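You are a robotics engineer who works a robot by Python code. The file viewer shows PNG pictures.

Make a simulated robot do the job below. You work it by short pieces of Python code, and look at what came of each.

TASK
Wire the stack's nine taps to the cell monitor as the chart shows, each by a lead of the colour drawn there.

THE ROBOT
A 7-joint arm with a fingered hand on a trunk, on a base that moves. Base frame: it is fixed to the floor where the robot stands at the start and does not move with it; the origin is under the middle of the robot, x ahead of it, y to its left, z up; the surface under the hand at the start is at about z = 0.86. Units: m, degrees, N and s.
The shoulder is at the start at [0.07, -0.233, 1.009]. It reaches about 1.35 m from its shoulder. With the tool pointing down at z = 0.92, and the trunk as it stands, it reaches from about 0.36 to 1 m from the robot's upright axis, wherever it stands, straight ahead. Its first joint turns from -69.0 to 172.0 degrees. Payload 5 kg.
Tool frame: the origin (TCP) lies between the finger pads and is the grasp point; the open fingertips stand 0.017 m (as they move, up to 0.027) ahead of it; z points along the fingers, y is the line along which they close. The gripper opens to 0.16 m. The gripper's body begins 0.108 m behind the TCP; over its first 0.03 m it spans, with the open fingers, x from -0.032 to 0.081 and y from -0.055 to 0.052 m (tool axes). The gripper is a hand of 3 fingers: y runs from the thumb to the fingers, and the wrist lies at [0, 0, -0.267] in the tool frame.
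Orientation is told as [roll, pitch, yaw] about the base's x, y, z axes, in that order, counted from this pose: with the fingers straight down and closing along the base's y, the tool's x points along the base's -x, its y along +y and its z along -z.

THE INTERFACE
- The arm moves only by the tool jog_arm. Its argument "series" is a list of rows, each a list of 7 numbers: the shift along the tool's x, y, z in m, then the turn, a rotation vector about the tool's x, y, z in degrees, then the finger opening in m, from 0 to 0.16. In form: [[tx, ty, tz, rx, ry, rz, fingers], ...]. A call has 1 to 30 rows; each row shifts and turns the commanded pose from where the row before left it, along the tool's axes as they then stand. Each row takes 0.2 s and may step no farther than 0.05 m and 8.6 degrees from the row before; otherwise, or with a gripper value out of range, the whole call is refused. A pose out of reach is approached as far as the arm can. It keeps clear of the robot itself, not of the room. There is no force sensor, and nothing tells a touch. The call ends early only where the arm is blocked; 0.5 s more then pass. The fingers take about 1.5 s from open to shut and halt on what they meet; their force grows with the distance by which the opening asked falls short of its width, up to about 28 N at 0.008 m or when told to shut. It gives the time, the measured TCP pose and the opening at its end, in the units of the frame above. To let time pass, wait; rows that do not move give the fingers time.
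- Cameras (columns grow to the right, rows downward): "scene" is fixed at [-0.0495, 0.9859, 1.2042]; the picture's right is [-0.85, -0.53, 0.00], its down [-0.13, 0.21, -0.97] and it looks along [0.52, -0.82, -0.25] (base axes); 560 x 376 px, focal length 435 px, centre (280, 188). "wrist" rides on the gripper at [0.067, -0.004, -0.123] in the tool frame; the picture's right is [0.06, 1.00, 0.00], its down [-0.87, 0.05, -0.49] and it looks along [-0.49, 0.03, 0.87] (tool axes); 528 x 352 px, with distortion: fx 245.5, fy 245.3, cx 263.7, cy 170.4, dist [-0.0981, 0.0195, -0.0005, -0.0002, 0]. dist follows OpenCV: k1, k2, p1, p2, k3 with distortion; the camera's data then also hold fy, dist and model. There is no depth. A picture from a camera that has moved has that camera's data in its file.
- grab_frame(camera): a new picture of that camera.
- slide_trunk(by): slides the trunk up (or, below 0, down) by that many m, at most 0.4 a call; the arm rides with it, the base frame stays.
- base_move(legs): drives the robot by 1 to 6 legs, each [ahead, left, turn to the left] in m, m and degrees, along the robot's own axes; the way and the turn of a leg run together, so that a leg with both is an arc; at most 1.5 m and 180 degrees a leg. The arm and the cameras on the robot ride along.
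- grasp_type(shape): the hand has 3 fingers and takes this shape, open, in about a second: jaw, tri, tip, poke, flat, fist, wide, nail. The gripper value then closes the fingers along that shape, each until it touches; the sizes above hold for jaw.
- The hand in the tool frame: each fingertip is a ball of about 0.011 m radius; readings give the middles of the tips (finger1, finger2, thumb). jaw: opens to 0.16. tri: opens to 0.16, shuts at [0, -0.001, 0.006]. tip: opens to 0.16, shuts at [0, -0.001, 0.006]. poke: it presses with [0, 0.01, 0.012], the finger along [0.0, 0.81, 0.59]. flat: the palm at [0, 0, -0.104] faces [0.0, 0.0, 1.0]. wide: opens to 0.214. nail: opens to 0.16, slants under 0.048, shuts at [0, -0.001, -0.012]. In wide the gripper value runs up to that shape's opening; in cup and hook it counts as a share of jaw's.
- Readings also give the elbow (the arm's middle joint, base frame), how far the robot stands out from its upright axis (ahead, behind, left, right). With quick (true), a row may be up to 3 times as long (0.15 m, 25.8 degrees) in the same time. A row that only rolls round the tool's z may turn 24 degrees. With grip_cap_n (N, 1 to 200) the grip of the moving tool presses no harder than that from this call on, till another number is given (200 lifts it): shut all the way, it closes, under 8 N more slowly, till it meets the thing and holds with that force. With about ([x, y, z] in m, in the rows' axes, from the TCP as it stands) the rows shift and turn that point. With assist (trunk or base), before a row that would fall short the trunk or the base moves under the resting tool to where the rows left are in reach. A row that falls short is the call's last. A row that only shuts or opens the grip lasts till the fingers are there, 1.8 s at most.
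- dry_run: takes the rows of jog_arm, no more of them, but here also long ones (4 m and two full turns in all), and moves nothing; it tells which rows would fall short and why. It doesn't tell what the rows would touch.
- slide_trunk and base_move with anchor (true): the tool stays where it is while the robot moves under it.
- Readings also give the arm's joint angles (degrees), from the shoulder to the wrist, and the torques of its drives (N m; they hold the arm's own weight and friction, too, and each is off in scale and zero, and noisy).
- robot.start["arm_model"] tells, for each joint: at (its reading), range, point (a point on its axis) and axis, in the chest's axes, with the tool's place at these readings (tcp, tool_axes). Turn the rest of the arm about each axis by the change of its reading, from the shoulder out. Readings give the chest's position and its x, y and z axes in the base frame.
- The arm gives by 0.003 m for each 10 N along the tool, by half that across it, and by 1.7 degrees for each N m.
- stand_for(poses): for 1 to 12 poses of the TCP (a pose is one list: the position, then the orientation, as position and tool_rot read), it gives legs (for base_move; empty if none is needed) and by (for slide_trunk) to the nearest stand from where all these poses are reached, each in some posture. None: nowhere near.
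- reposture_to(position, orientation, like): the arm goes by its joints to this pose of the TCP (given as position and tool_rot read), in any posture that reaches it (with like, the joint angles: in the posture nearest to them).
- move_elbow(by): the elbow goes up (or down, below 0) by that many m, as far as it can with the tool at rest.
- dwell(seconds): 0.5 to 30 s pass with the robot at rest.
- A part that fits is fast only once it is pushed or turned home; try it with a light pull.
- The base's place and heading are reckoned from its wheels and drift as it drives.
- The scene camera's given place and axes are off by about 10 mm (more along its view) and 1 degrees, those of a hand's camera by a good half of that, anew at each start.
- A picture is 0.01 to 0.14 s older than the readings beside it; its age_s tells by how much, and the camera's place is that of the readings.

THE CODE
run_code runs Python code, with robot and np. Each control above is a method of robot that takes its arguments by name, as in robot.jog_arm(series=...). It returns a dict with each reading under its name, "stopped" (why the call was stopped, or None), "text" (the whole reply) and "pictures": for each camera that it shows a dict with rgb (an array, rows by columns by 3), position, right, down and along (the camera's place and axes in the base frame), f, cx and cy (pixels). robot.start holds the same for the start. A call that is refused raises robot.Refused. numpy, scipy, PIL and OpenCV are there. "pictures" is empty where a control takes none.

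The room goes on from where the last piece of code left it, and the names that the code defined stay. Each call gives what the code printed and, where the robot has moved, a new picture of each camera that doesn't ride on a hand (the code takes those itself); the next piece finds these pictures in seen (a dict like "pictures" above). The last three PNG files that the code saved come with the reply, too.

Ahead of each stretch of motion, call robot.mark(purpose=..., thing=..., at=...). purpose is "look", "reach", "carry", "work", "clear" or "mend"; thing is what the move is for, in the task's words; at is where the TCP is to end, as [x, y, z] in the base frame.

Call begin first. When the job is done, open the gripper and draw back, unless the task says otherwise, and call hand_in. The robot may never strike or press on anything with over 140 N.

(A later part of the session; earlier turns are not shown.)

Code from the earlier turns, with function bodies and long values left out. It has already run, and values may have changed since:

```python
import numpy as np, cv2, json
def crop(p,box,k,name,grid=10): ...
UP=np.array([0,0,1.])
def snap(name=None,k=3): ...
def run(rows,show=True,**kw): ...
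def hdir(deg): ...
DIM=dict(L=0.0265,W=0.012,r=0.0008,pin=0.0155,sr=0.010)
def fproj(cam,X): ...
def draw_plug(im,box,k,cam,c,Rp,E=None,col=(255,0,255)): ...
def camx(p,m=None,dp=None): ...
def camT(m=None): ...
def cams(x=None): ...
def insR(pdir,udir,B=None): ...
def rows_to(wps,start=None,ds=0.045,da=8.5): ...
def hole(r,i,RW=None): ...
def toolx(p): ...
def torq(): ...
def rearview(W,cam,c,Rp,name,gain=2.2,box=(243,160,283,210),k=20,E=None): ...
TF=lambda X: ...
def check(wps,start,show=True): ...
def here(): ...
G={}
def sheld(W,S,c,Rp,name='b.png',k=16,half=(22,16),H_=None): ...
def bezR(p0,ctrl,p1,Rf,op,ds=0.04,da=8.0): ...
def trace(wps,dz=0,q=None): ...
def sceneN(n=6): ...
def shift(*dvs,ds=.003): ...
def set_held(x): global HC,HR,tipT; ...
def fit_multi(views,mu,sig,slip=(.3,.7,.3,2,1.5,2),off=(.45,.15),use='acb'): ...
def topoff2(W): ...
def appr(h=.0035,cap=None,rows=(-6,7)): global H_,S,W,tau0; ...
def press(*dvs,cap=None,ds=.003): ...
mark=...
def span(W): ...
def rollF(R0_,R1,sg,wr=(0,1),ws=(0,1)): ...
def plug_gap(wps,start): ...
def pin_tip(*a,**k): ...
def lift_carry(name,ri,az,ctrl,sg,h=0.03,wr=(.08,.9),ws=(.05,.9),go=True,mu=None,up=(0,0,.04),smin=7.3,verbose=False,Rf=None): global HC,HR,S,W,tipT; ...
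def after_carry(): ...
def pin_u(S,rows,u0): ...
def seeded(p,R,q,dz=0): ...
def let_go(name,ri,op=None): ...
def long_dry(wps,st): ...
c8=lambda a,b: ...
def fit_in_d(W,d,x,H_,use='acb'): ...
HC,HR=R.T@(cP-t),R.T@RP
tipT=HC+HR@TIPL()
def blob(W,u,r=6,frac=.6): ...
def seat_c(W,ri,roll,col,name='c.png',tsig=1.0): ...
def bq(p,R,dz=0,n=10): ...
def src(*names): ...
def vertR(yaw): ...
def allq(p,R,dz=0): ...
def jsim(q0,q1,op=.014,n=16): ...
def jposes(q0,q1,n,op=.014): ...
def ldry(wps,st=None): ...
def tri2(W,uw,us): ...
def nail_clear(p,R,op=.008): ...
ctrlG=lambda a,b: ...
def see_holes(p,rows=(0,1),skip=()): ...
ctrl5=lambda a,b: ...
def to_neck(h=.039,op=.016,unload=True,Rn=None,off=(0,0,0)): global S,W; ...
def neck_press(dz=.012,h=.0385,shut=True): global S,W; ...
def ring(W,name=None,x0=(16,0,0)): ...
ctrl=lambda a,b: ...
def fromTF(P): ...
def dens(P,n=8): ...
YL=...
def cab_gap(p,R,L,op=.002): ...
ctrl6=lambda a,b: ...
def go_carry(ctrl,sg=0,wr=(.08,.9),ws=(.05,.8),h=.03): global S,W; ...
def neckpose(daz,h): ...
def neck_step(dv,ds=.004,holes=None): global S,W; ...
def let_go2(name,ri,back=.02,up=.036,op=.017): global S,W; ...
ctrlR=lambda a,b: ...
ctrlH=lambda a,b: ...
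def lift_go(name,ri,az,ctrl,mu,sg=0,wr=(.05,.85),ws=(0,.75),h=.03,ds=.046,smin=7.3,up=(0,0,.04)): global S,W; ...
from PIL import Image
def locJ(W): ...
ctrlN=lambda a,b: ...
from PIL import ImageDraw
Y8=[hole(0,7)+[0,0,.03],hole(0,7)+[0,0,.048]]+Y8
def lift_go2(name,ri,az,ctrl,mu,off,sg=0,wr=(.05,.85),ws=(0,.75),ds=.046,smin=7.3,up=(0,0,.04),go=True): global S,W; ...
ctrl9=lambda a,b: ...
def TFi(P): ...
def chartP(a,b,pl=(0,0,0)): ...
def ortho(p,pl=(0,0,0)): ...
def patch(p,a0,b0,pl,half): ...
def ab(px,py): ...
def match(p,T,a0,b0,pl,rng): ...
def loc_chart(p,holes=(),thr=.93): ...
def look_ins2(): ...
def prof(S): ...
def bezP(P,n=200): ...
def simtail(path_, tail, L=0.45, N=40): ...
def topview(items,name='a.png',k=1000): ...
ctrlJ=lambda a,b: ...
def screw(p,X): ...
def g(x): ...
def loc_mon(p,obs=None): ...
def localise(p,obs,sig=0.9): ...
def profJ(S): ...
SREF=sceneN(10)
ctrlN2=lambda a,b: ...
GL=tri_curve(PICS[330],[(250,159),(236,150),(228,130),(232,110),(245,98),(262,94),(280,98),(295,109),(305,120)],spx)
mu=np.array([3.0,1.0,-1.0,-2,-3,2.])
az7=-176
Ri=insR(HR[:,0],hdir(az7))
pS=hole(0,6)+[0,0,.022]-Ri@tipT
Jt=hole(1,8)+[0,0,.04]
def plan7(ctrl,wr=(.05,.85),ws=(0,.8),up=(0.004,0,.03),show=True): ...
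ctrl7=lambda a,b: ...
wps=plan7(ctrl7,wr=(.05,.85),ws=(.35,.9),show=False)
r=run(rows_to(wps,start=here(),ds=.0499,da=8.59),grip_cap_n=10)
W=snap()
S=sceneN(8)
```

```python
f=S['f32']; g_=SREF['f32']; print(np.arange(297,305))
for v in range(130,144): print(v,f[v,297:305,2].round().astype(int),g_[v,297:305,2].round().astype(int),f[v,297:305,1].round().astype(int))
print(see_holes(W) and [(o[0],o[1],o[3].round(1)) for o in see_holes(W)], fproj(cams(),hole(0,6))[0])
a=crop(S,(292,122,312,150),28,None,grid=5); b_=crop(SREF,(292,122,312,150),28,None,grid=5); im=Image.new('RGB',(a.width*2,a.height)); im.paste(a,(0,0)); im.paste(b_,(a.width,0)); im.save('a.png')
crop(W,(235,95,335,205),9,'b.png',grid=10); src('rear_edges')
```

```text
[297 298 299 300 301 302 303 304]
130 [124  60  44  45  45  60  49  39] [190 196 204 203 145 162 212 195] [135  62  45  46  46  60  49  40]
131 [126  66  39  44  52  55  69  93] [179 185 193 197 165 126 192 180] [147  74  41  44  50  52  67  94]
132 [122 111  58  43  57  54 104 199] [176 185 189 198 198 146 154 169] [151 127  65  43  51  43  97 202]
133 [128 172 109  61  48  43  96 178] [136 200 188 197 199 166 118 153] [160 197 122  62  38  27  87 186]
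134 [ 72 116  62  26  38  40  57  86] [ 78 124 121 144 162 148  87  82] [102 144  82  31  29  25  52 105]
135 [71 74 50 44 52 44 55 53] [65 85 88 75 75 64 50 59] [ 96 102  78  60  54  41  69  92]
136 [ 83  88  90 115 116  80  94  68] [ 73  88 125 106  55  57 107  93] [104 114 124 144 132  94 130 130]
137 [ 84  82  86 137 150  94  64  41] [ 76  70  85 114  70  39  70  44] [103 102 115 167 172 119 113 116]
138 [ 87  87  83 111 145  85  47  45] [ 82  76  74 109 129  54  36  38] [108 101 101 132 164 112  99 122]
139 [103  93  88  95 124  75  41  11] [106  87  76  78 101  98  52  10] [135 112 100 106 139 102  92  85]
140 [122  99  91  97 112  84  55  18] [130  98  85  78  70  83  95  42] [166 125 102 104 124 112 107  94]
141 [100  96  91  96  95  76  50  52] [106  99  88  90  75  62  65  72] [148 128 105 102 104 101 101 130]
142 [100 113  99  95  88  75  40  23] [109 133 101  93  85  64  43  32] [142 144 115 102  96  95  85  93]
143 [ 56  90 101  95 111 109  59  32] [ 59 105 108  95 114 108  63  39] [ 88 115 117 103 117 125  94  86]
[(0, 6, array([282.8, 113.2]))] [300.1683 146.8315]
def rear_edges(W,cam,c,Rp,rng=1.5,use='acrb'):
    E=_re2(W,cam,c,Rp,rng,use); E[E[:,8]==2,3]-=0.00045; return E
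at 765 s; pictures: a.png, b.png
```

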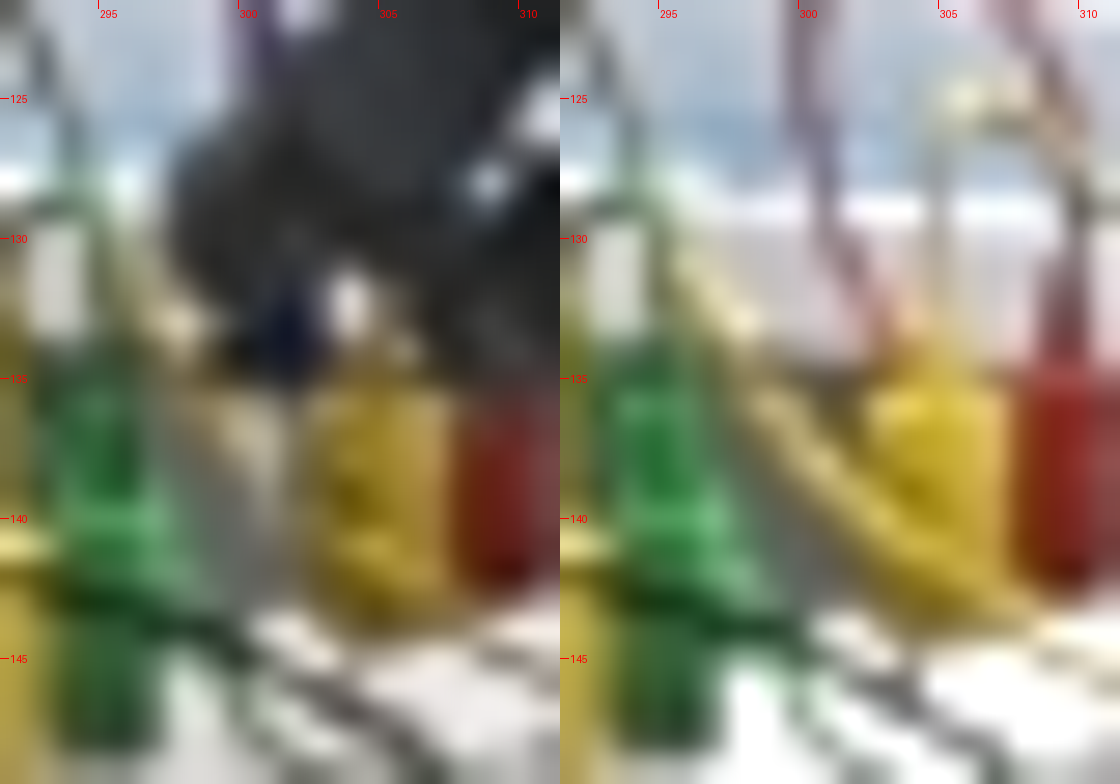

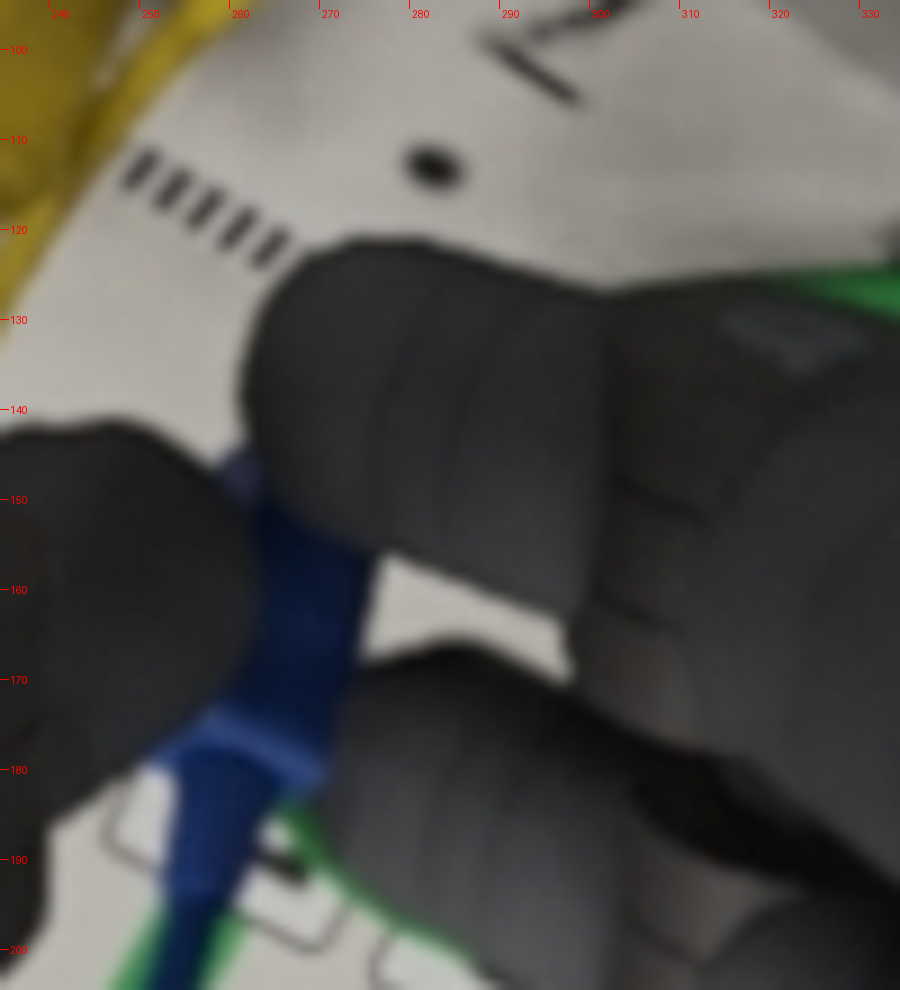

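```python
W1_=W; sp1=[(.024,(301.05,138.5),(.2,9)),(.0288,(301.0,140.2),(.5,.35)),(.009,(301.2,133),(.25,9))]
mu=np.array([4.5,0.8,-0.8,-3,-3,5.])
fit_multi([(W1_,sp1)],mu,[2,1.5,1.5,6,4,5],off=(.05,.1),use='acrb'); print((HC*1e3).round(1),HR[:,0].round(3),(tipT*1e3).round(1),(toolx(W)[1]@HR[:,0]).round(3))
sheld(W,S,HC,HR,half=(14,18),k=22); rearview(W,camT(),HC,HR,'c.png',1.4)
box=np.array((240,130,290,205)); im=crop((255*np.clip(W['rgb']*1.5/255,0,1)**.7).astype(np.uint8),tuple(box),13,None,grid=10); draw_plug(im,box,13,camT(),HC,HR,np.zeros((0,8))); im.save('a.png')
```

```text
[[ 4.4  0.8  0.6 -3.6 -1.   6.1]] off 0.05 tip-hole [-0.73 -2.69 18.84] +- [0.7 0.6 0.6]
[-6.5  1.  15. ] [0.495 0.194 0.847] [ 8.1  6.7 40. ] [ 0.043 -0.068 -0.997]
scene tip [300.95 140.53] root [301.08 135.32]
at 765 s; pictures: b.png, c.png, a.png
```

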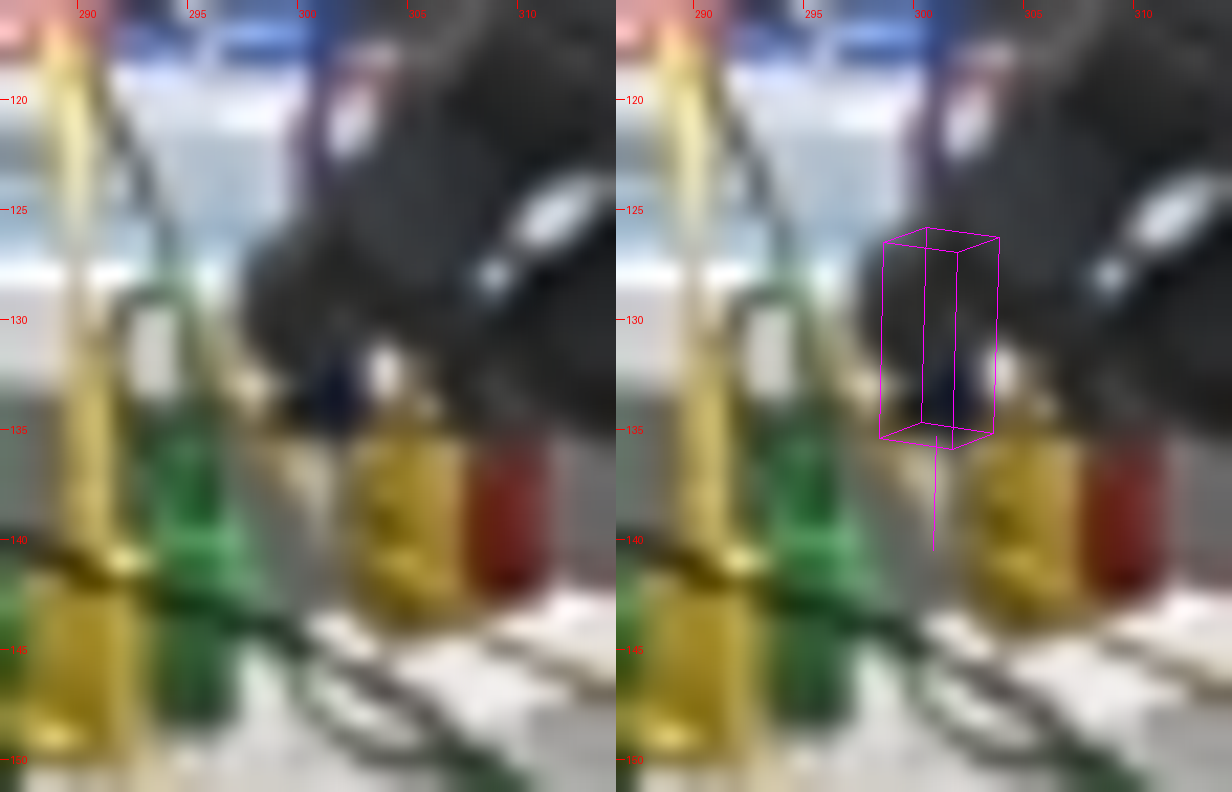

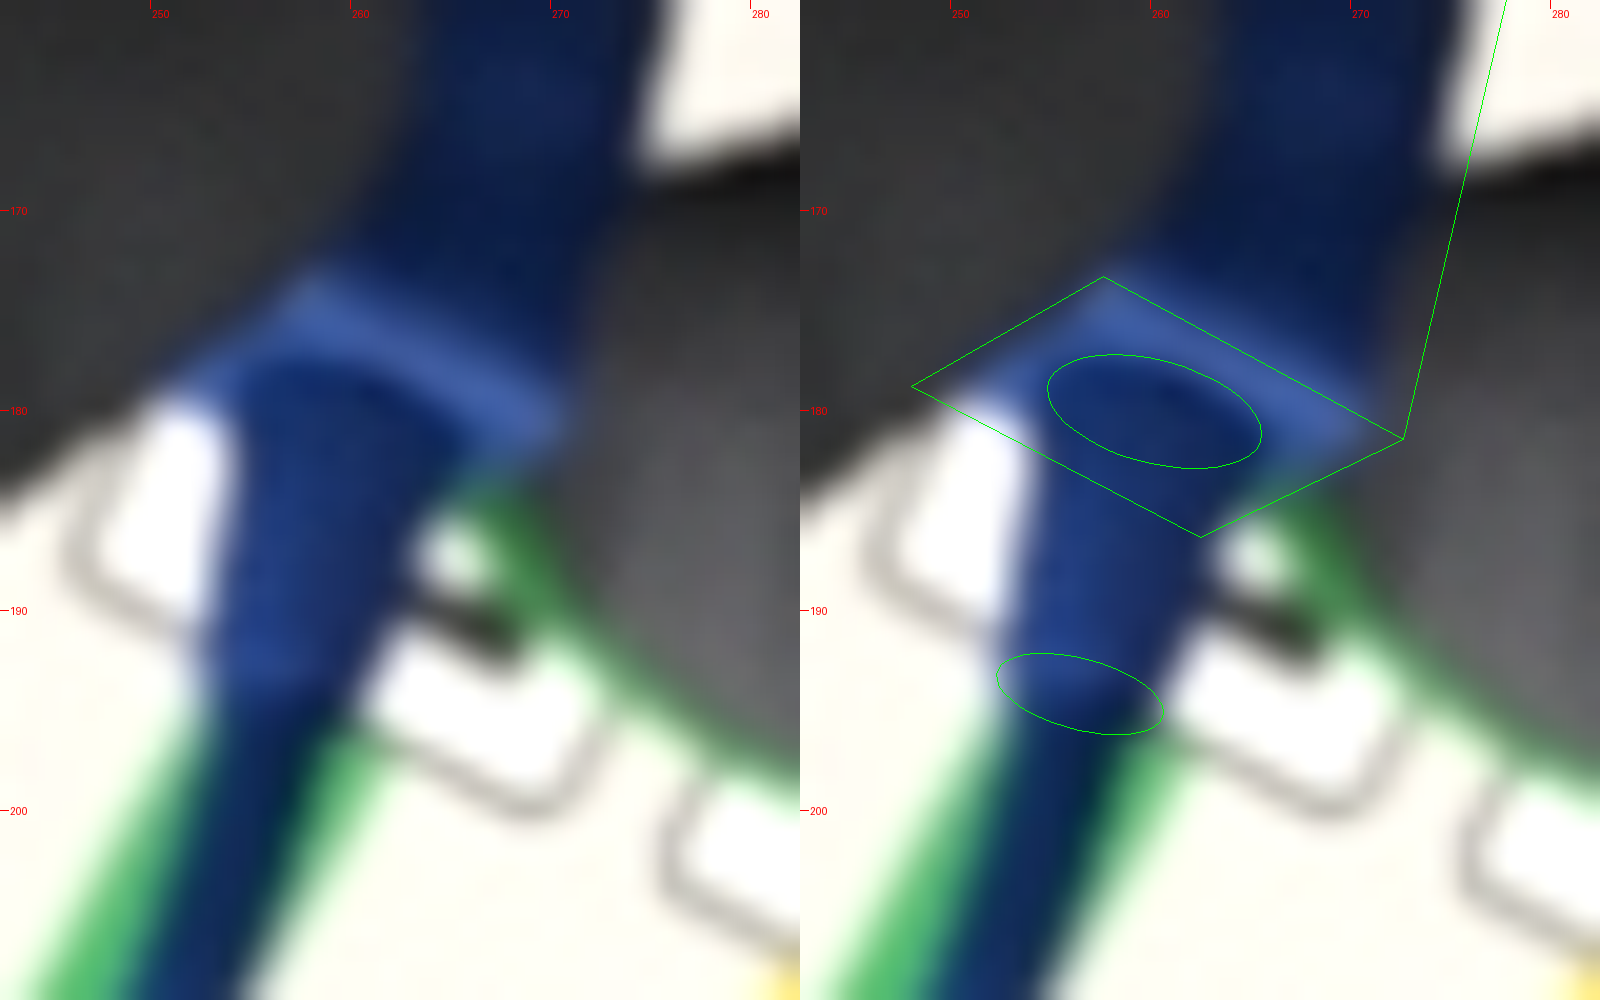

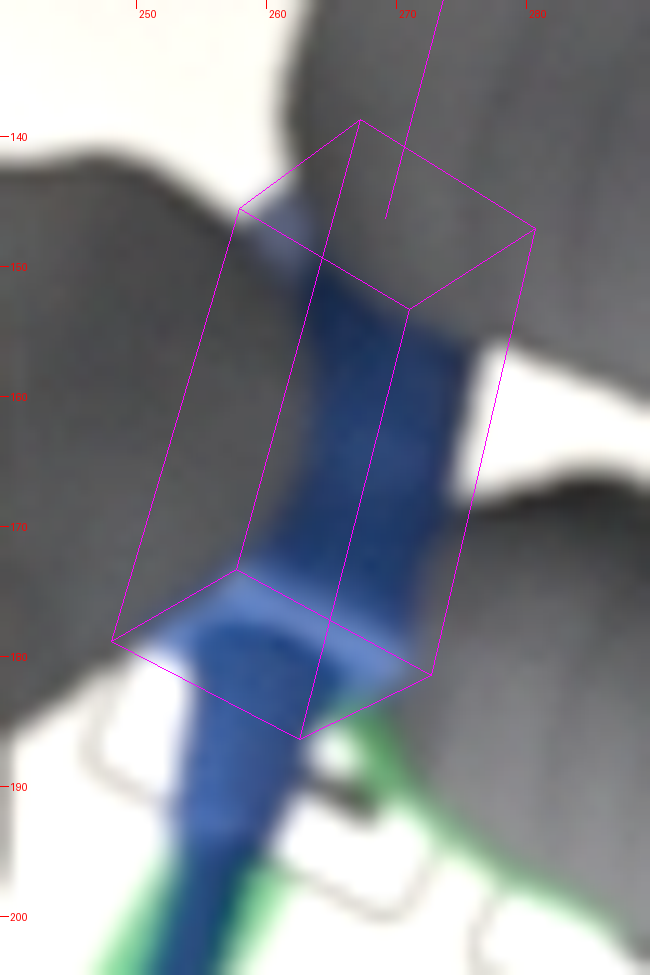

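```python
print(fproj(camx(W),np.array(GL)).round(1).tolist())
try: sp2=appr(h=.004)
except Exception as e_: print('ERR',e_)
print(span(W)); f=S['f32']; print(np.arange(297,305))
for v in range(134,150): print(v,f[v,297:305,2].round().astype(int),S['f32'][v,297:305,1].round().astype(int),G['Ss']['f32'][v,297:305,1].round().astype(int))
```

```text
[[305.4, 197.8], [279.2, 198.8], [264.0, 186.9], [262.1, 169.0], [266.3, 152.7], [277.1, 139.1], [295.3, 129.2], [317.7, 125.8], [337.4, 126.1]]
chart ['5', '6'] dp [-0.01  0.39 -0.29 -0.01  0.01  0.  ] res 0.2
[0.78 0.75 5.85] [ 0.0145  0.0071  0.0051 -0.0144  0.013   0.0069 -0.0004 -0.0133  0.0049]
scene tip [299.86 144.92] root [299.95 139.64]
hole 300.17 146.83
[297 298 299 300 301 302 303 304 305]
140 [135  86  62  74  52  89 131  91  84] [166 125 102 104 124 112 107  94 108]
141 [124  94  89 118  71  68  97 110 130] [148 128 105 102 104 101 101 130 154]
142 [120  90  98 131  72  56  72  81  92] [142 144 115 102  96  95  85  93 119]
143 [ 75  76  95 135 102 105  80  78  68] [ 88 115 117 103 117 125  94  86  79]
144 [ 59  61  51 101 181 212 139  89  74] [ 63  69  58  93 192 224 150 102  84]
145 [107 143  89  57 105 175 212 144 149] [113 152 104  62 115 184 221 152 160]
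146 [113 178 142 109 132 103 100 127 202] [128 220 180 126 160 121 103 132 212]
147 [105 177 176 120 162 178 111  80 114] [117 219 218 138 187 211 127  82 114]
148 [111 183 182 144 120 159 191 161 116] [120 209 214 169 134 189 223 174 122]
-0.009 132 298.0 299.5 centre 298.75 model 300.43
0.009 138 297.29 301.06 centre 299.18 model 300.33
([263.19, 271.73], 8.54)
[297 298 299 300 301 302 303 304]
134 [18 32 49 47 57 48 43 42] [28 34 49 46 57 48 45 44] [102 144  82  31  29  25  52 105]
135 [22 33 48 50 51 47 52 38] [33 35 47 46 46 45 54 43] [ 96 102  78  60  54  41  69  92]
136 [54 46 50 55 45 39 48 48] [67 46 42 44 33 34 55 59] [104 114 124 144 132  94 130 130]
137 [72 86 85 66 45 42 50 50] [85 81 68 44 28 39 65 71] [103 102 115 167 172 119 113 116]
138 [71 69 76 71 44 40 40 38] [85 60 51 43 26 45 67 67] [108 101 101 132 164 112  99 122]
139 [92 69 70 73 47 60 54 22] [115  65  48  49  37  76  93  62] [135 112 100 106 139 102  92  85]
140 [101  77  71  86  51  63  81  37] [135  86  62  74  52  89 131  91] [166 125 102 104 124 112 107  94]
141 [ 87  75  85 118  64  43  48  48] [124  94  89 118  71  68  97 110] [148 128 105 102 104 101 101 130]
142 [ 88  69  87 126  64  37  31  24] [120  90  98 131  72  56  72  81] [142 144 115 102  96  95  85  93]
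143 [ 52  60  85 129  96  91  51  34] [ 75  76  95 135 102 105  80  78] [ 88 115 117 103 117 125  94  86]
144 [ 37  47  41  93 175 204 121  62] [ 59  61  51 101 181 212 139  89] [ 63  69  58  93 192 224 150 102]
145 [ 84 128  76  44  96 170 203 132] [107 143  89  57 105 175 212 144] [113 152 104  62 115 184 221 152]
146 [ 90 162 127  92 118  96  95 123] [113 178 142 109 132 103 100 127] [128 220 180 126 160 121 103 132]
147 [ 85 165 164 104 146 167 106  76] [105 177 176 120 162 178 111  80] [117 219 218 138 187 211 127  82]
148 [ 97 175 175 133 106 148 183 157] [111 183 182 144 120 159 191 161] [120 209 214 169 134 189 223 174]
149 [160 188 190 170 138  93 106 147] [166 192 193 176 147 103 115 153] [186 215 217 198 170 120 134 164]
at 766 s; pictures: scene, a.png, b.png, c.png
```

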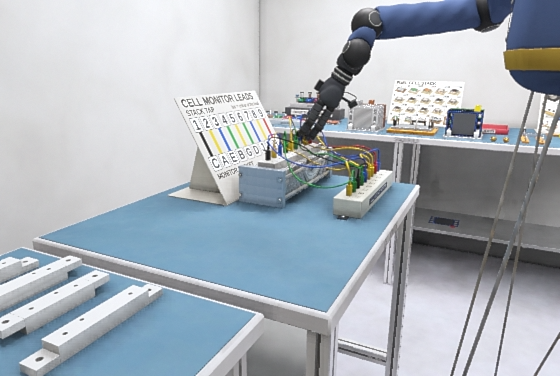

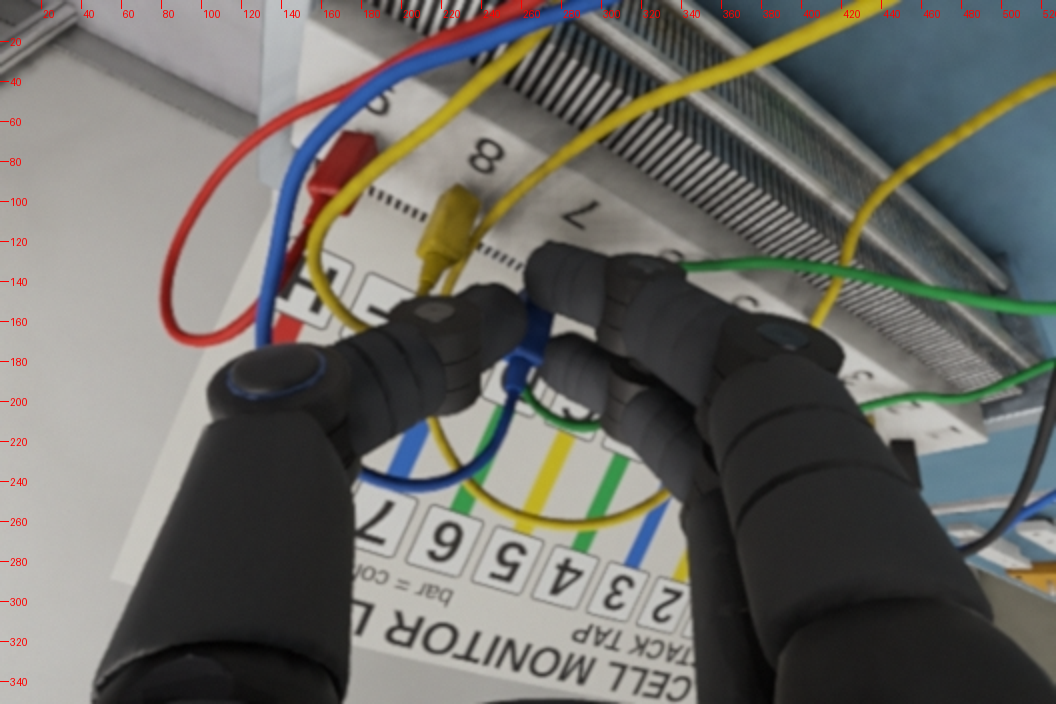

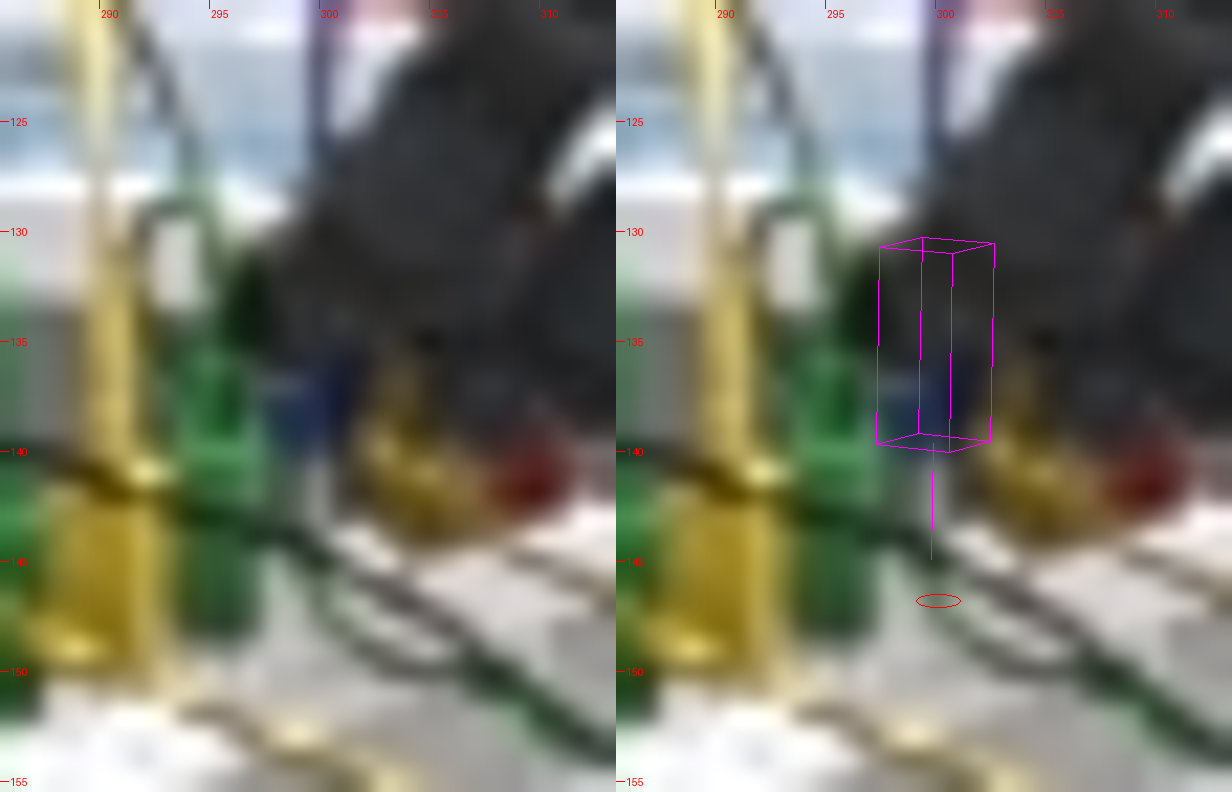

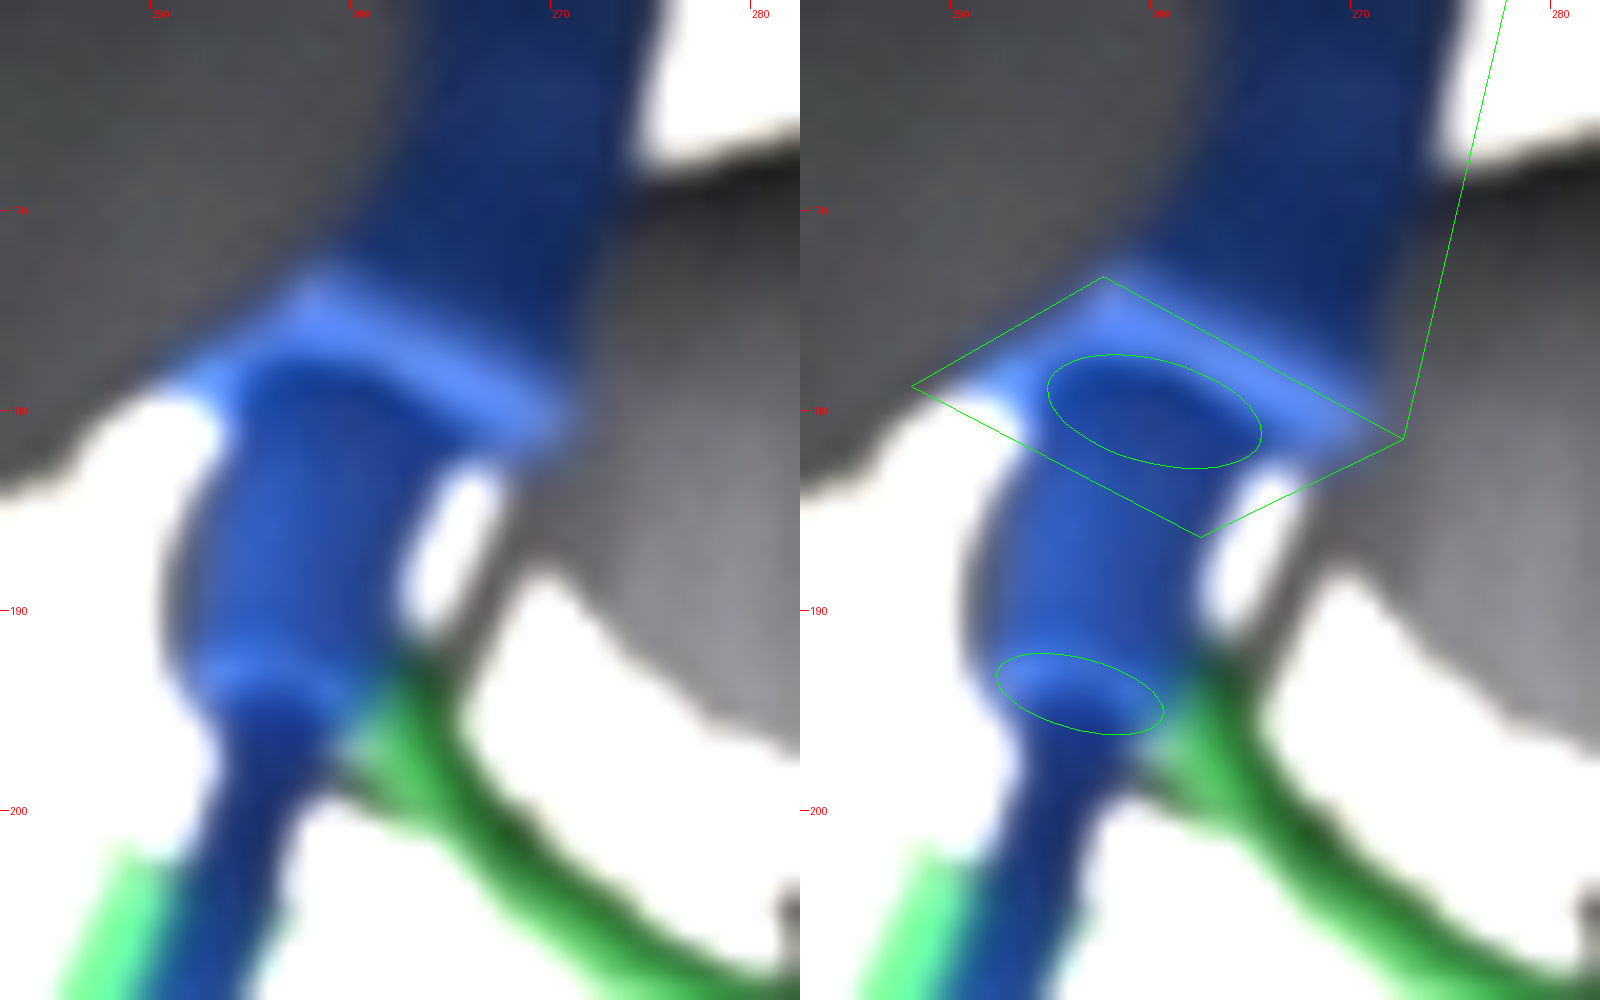

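```python
mark('work','blue lead into tap 7',here()[0]+[0,0,-.02])
tau0=torq(); W=shift([-0.6,-0.6,-2.2],[0,0,-2.3],[0,0,-5.7]); o=topoff2(W)
```

```text
chart ['6'] dp [-0.06  0.36 -0.31 -0.    0.01  0.  ] res 0.1
tip-hole [-0.02  0.67 -3.51] F [-0.2 -0.1  2.1] tips y [ 0.0071  0.0134 -0.0133] h [22.8 34.8 34.3]
scene tip [300.04 148.01] root [300.14 142.76]
scene hole [300.17 146.83]
top off xy, proud [ 0.09  0.85 12.75] slip in picture [ 0.16 -0.29]
at 768 s; pictures: scene, b.png, c.png, a.png
```

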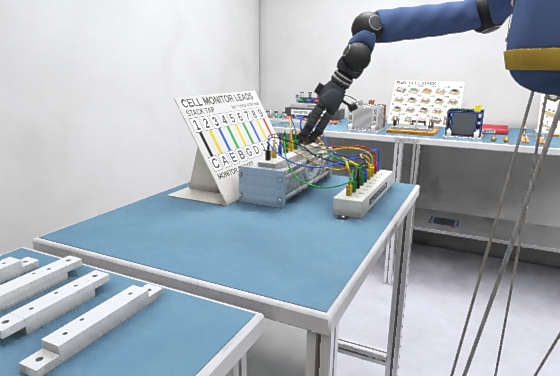

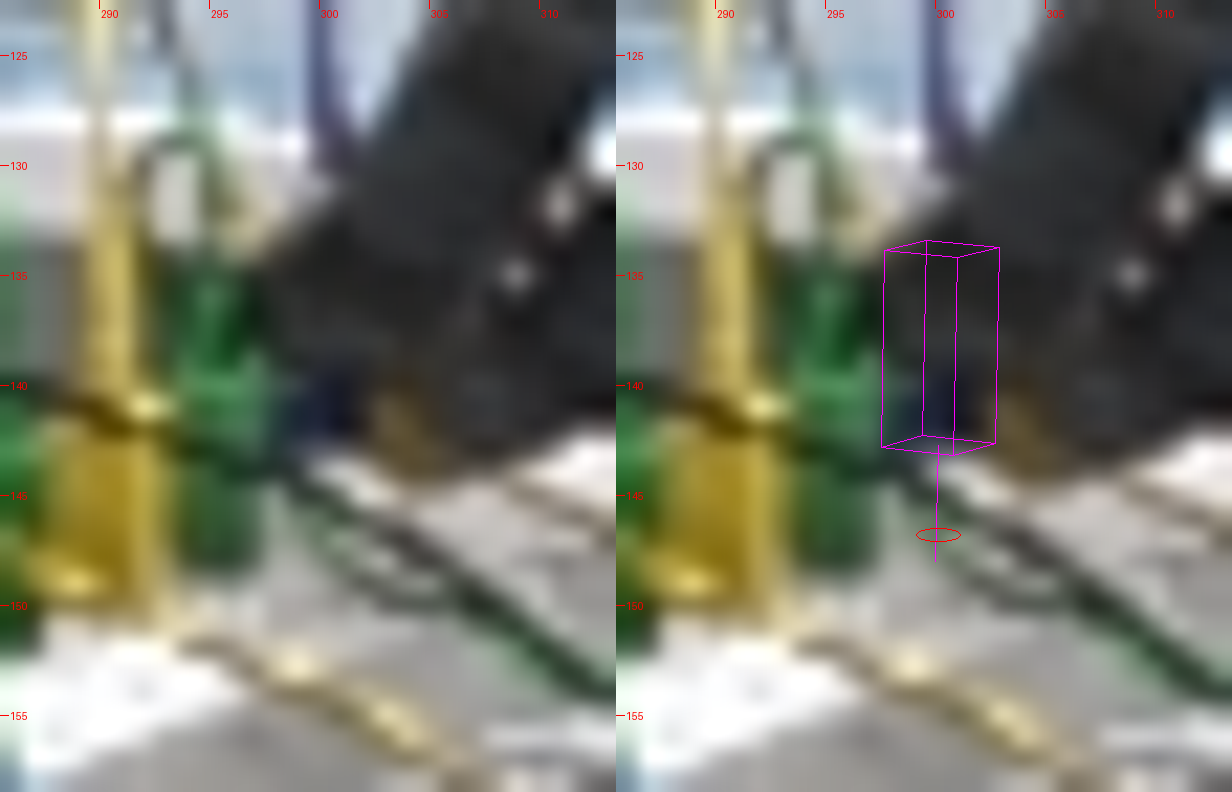

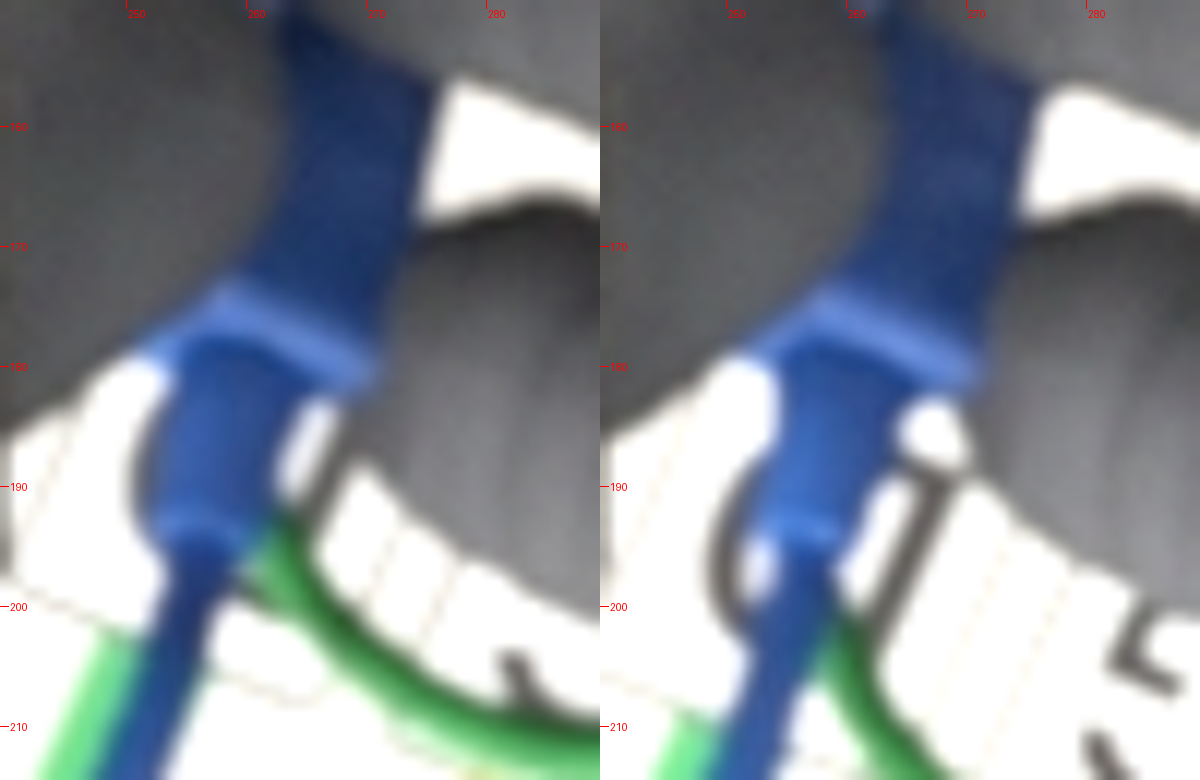

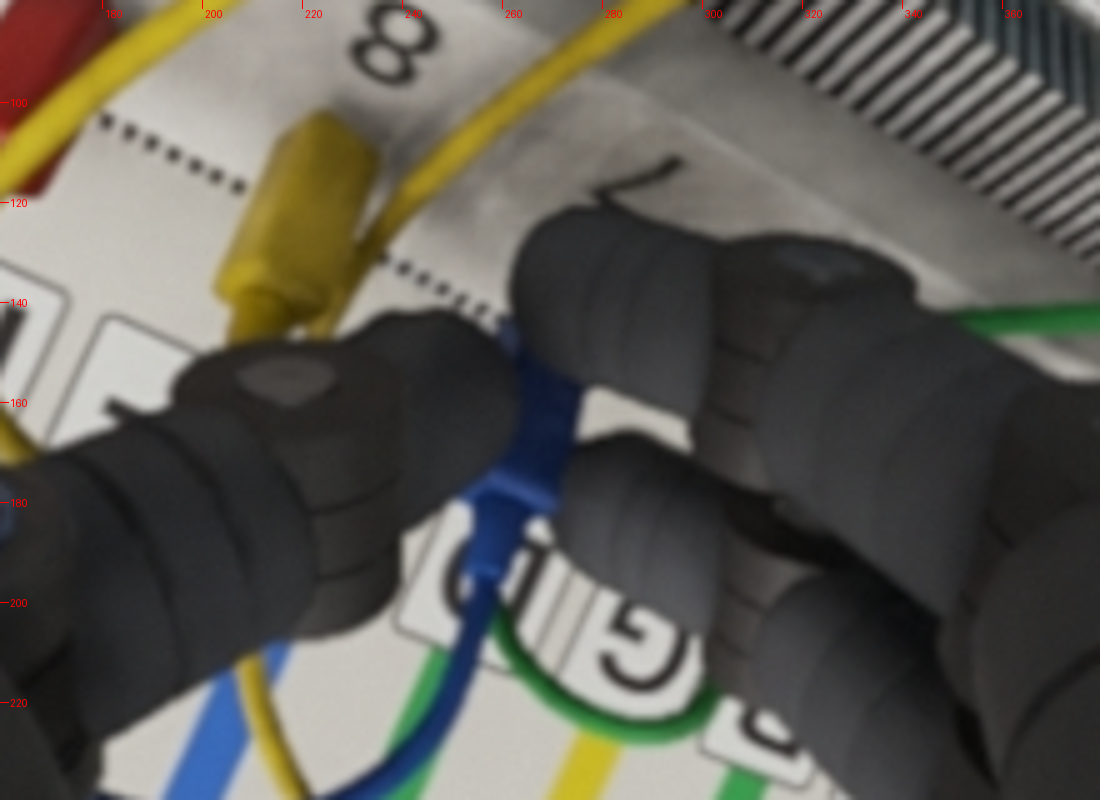

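```python
t,R=toolx(W); Rp=R@HR; D=dens(np.array(GL),20); Q=(D-G['H'])@np.c_[Rp[:,1],Rp[:,2],UP]*1e3; m=Q[:,2]<28
dd=np.hypot(np.maximum(np.abs(Q[:,0])-(DIM['W']/2-DIM['r'])*1e3,0),np.maximum(np.abs(Q[:,1])-(DIM['W']/2-DIM['r'])*1e3,0))-DIM['r']*1e3-1.6
i=np.where(m)[0][dd[m].argmin()]; print(DIM,Q[i].round(1),dd[i].round(1))
box=np.array((235,110,365,235)); im=crop(W,tuple(box),8,None,grid=10); d=ImageDraw.Draw(im); U=(fproj(camx(W),D)-box[:2]+.5)*8; d.line([tuple(u) for u in U],fill='red'); draw_plug(im,box,8,camT(),HC,HR,np.zeros((0,8))); im.save('a.png')
```

```text
{'L': 0.027, 'W': 0.0114, 'r': 0.0013, 'pin': 0.016, 'sr': 0.01} [-8.  -5.8 15.5] 1.0
at 768 s; pictures: a.png
```

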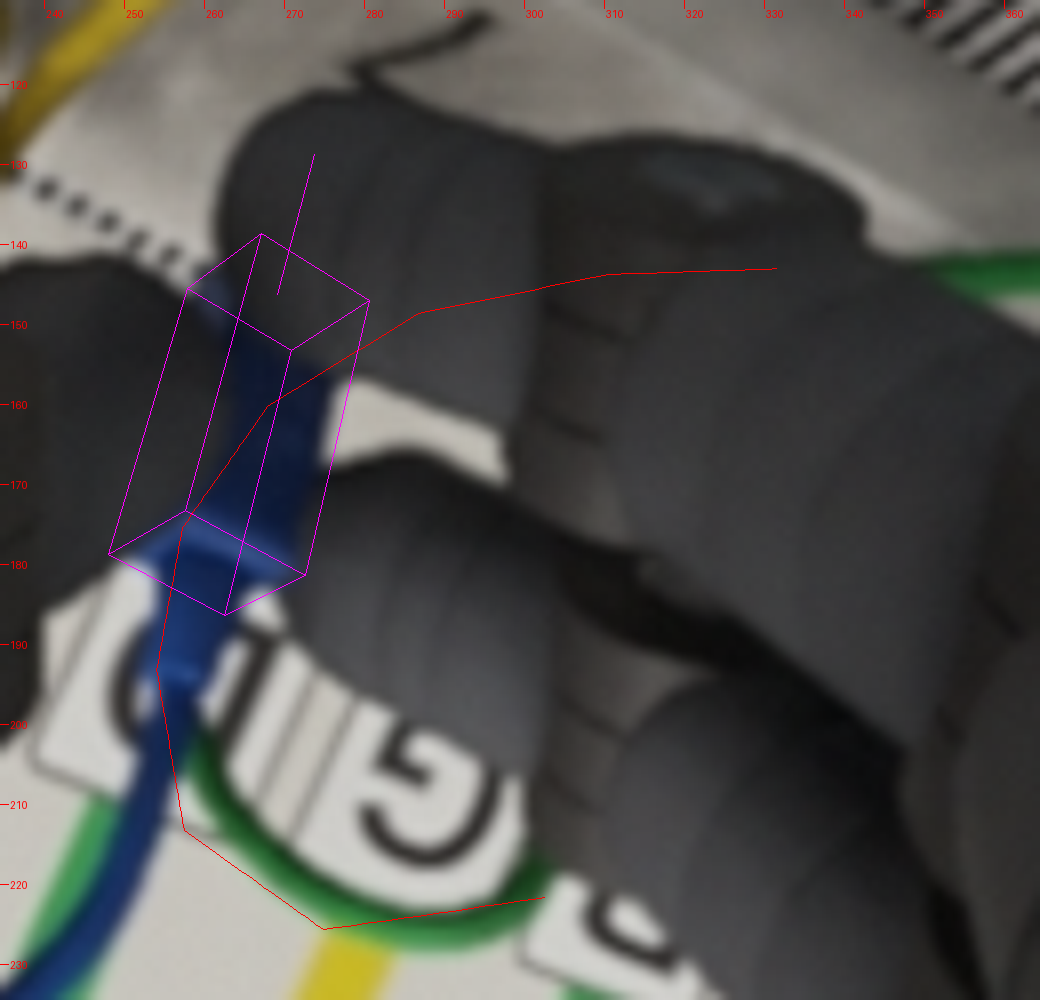

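```python
W,o=press([0,-0.5,-3],[0,0,-8.5],cap=200)
```

```text
chart ['6'] dp [-0.33  1.14 -0.79 -0.01  0.02  0.02] res 0.2
tip-hole [ -0.32   0.15 -11.43] F [ 0.2 -3.4 12.1] tips y [-0.0001  0.0135 -0.0104] h [18.5 27.7 27.2]
scene tip [300.16 150.59] root [300.28 145.35]
scene hole [300.17 146.83]
top off xy, proud [-0.69  1.83  5.64] slip in picture [ 1.73 -1.19]
at 769 s; pictures: scene, b.png, c.png, a.png
```

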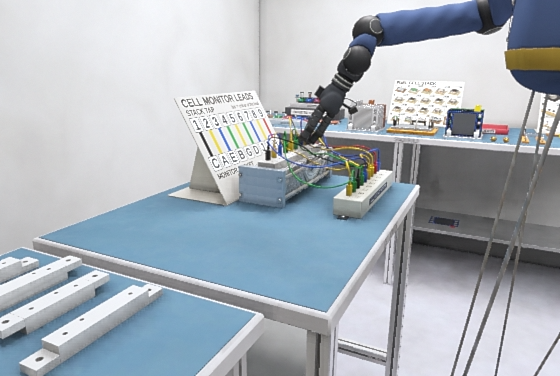

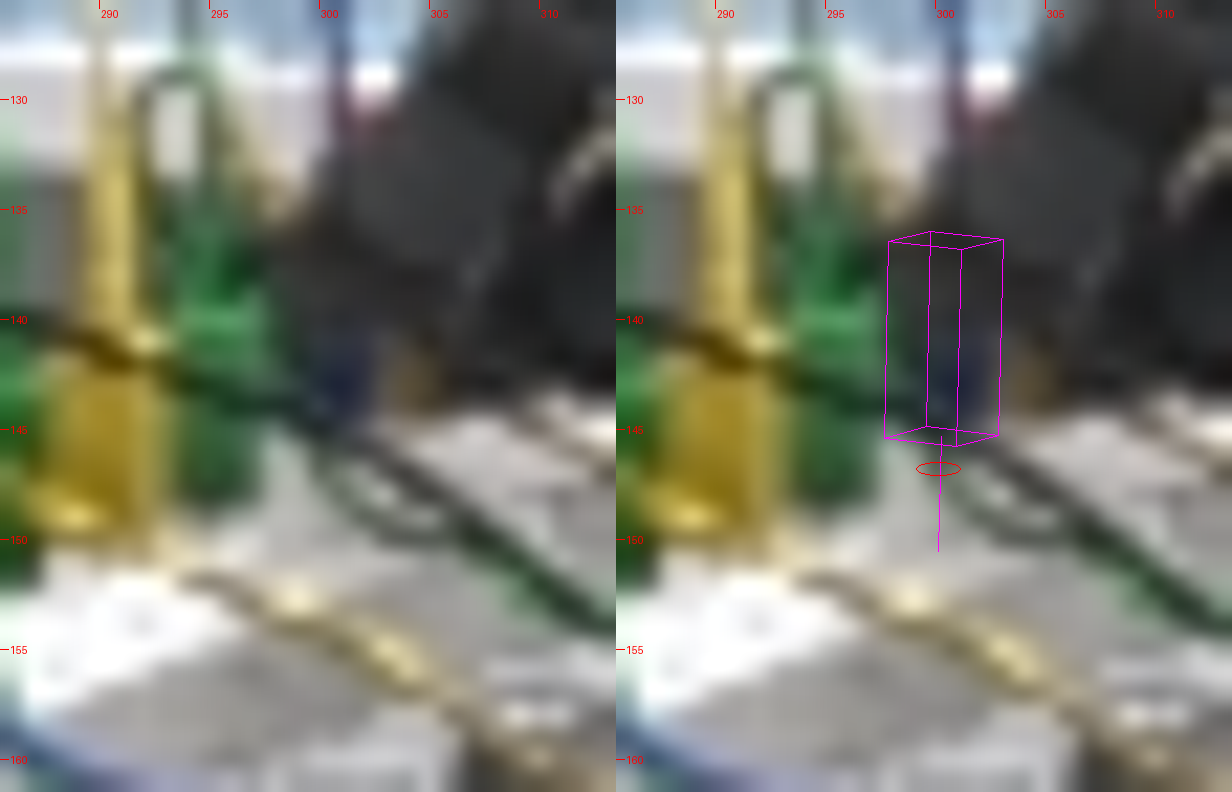

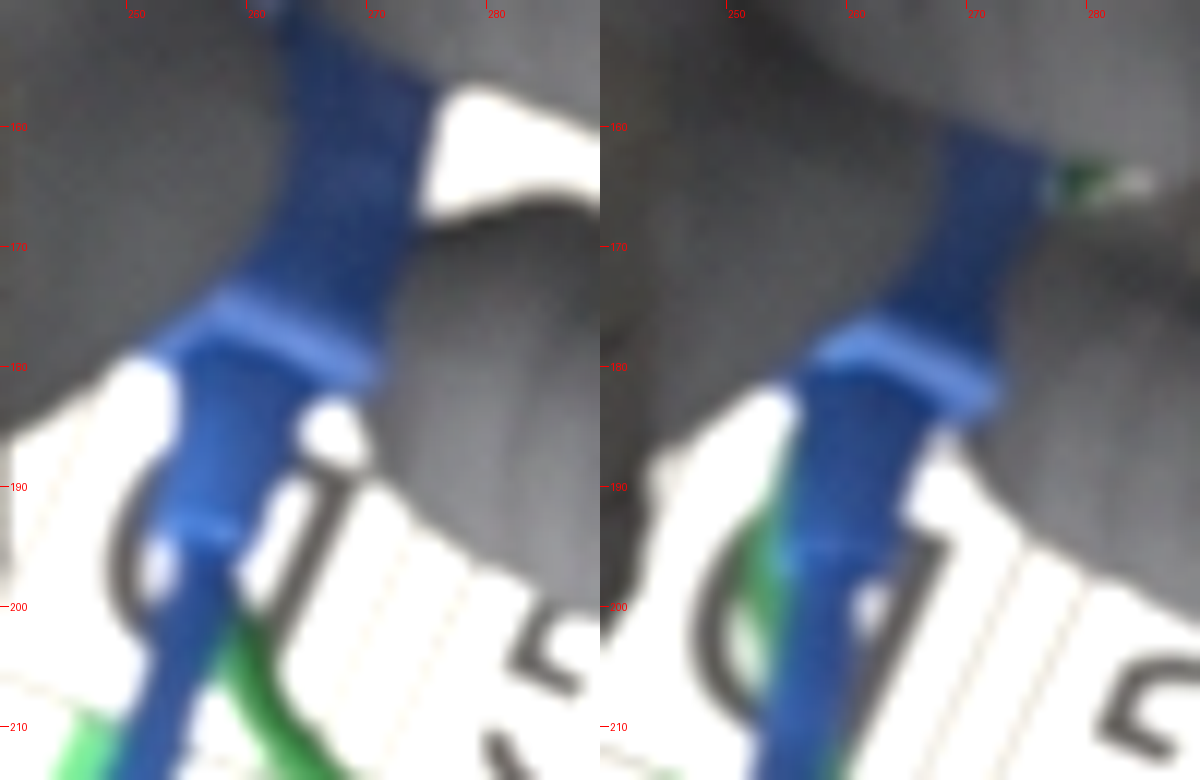

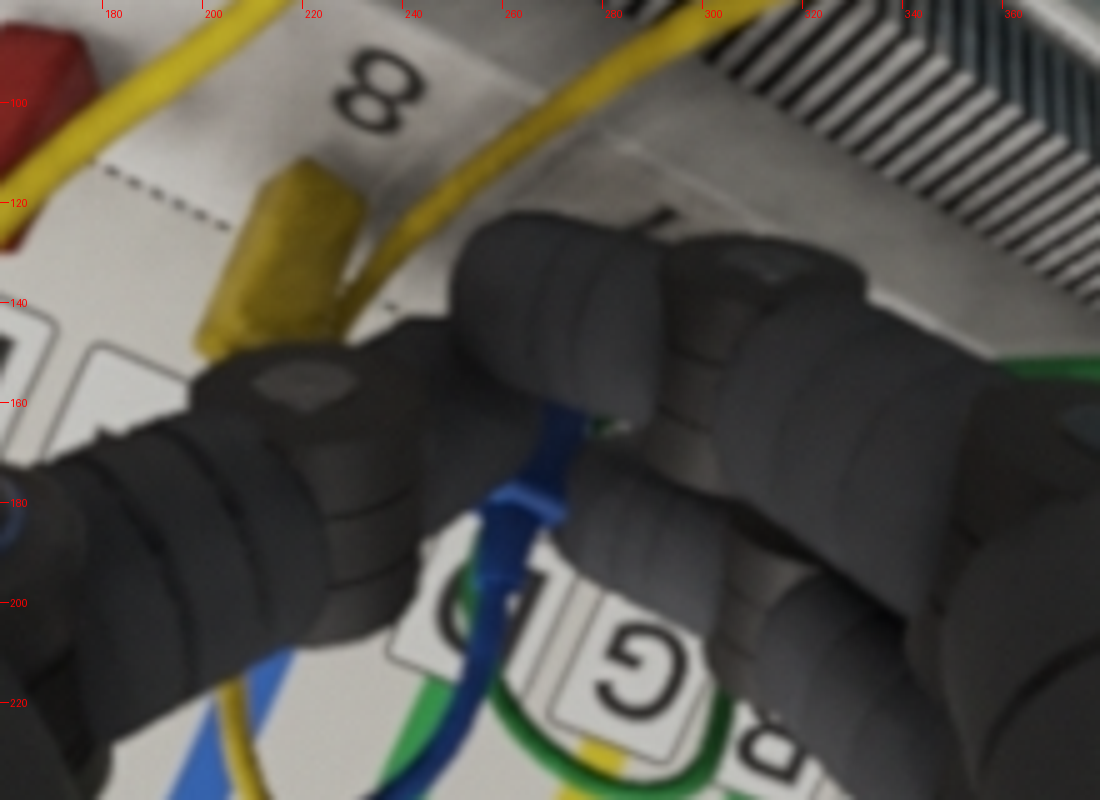

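```python
W,o=press([0.3,-1.2,-3],[0,0,-5.8])
```

```text
chart [] dp [0.  0.3 0.  0.  0.  0. ] res None
tip-hole [  1.01  -1.02 -16.77] F [-0.8 -1.7 17.7] tips y [-0.0001  0.0135 -0.0104] h [13.  22.4 21.7]
scene tip [299.93 152.22] root [300.08 147.  ]
scene hole [300.17 146.83]
top off xy, proud [0.7  0.37 0.57] slip in picture [ 1.54 -1.5 ]
at 770 s; pictures: scene, b.png, c.png, a.png
```

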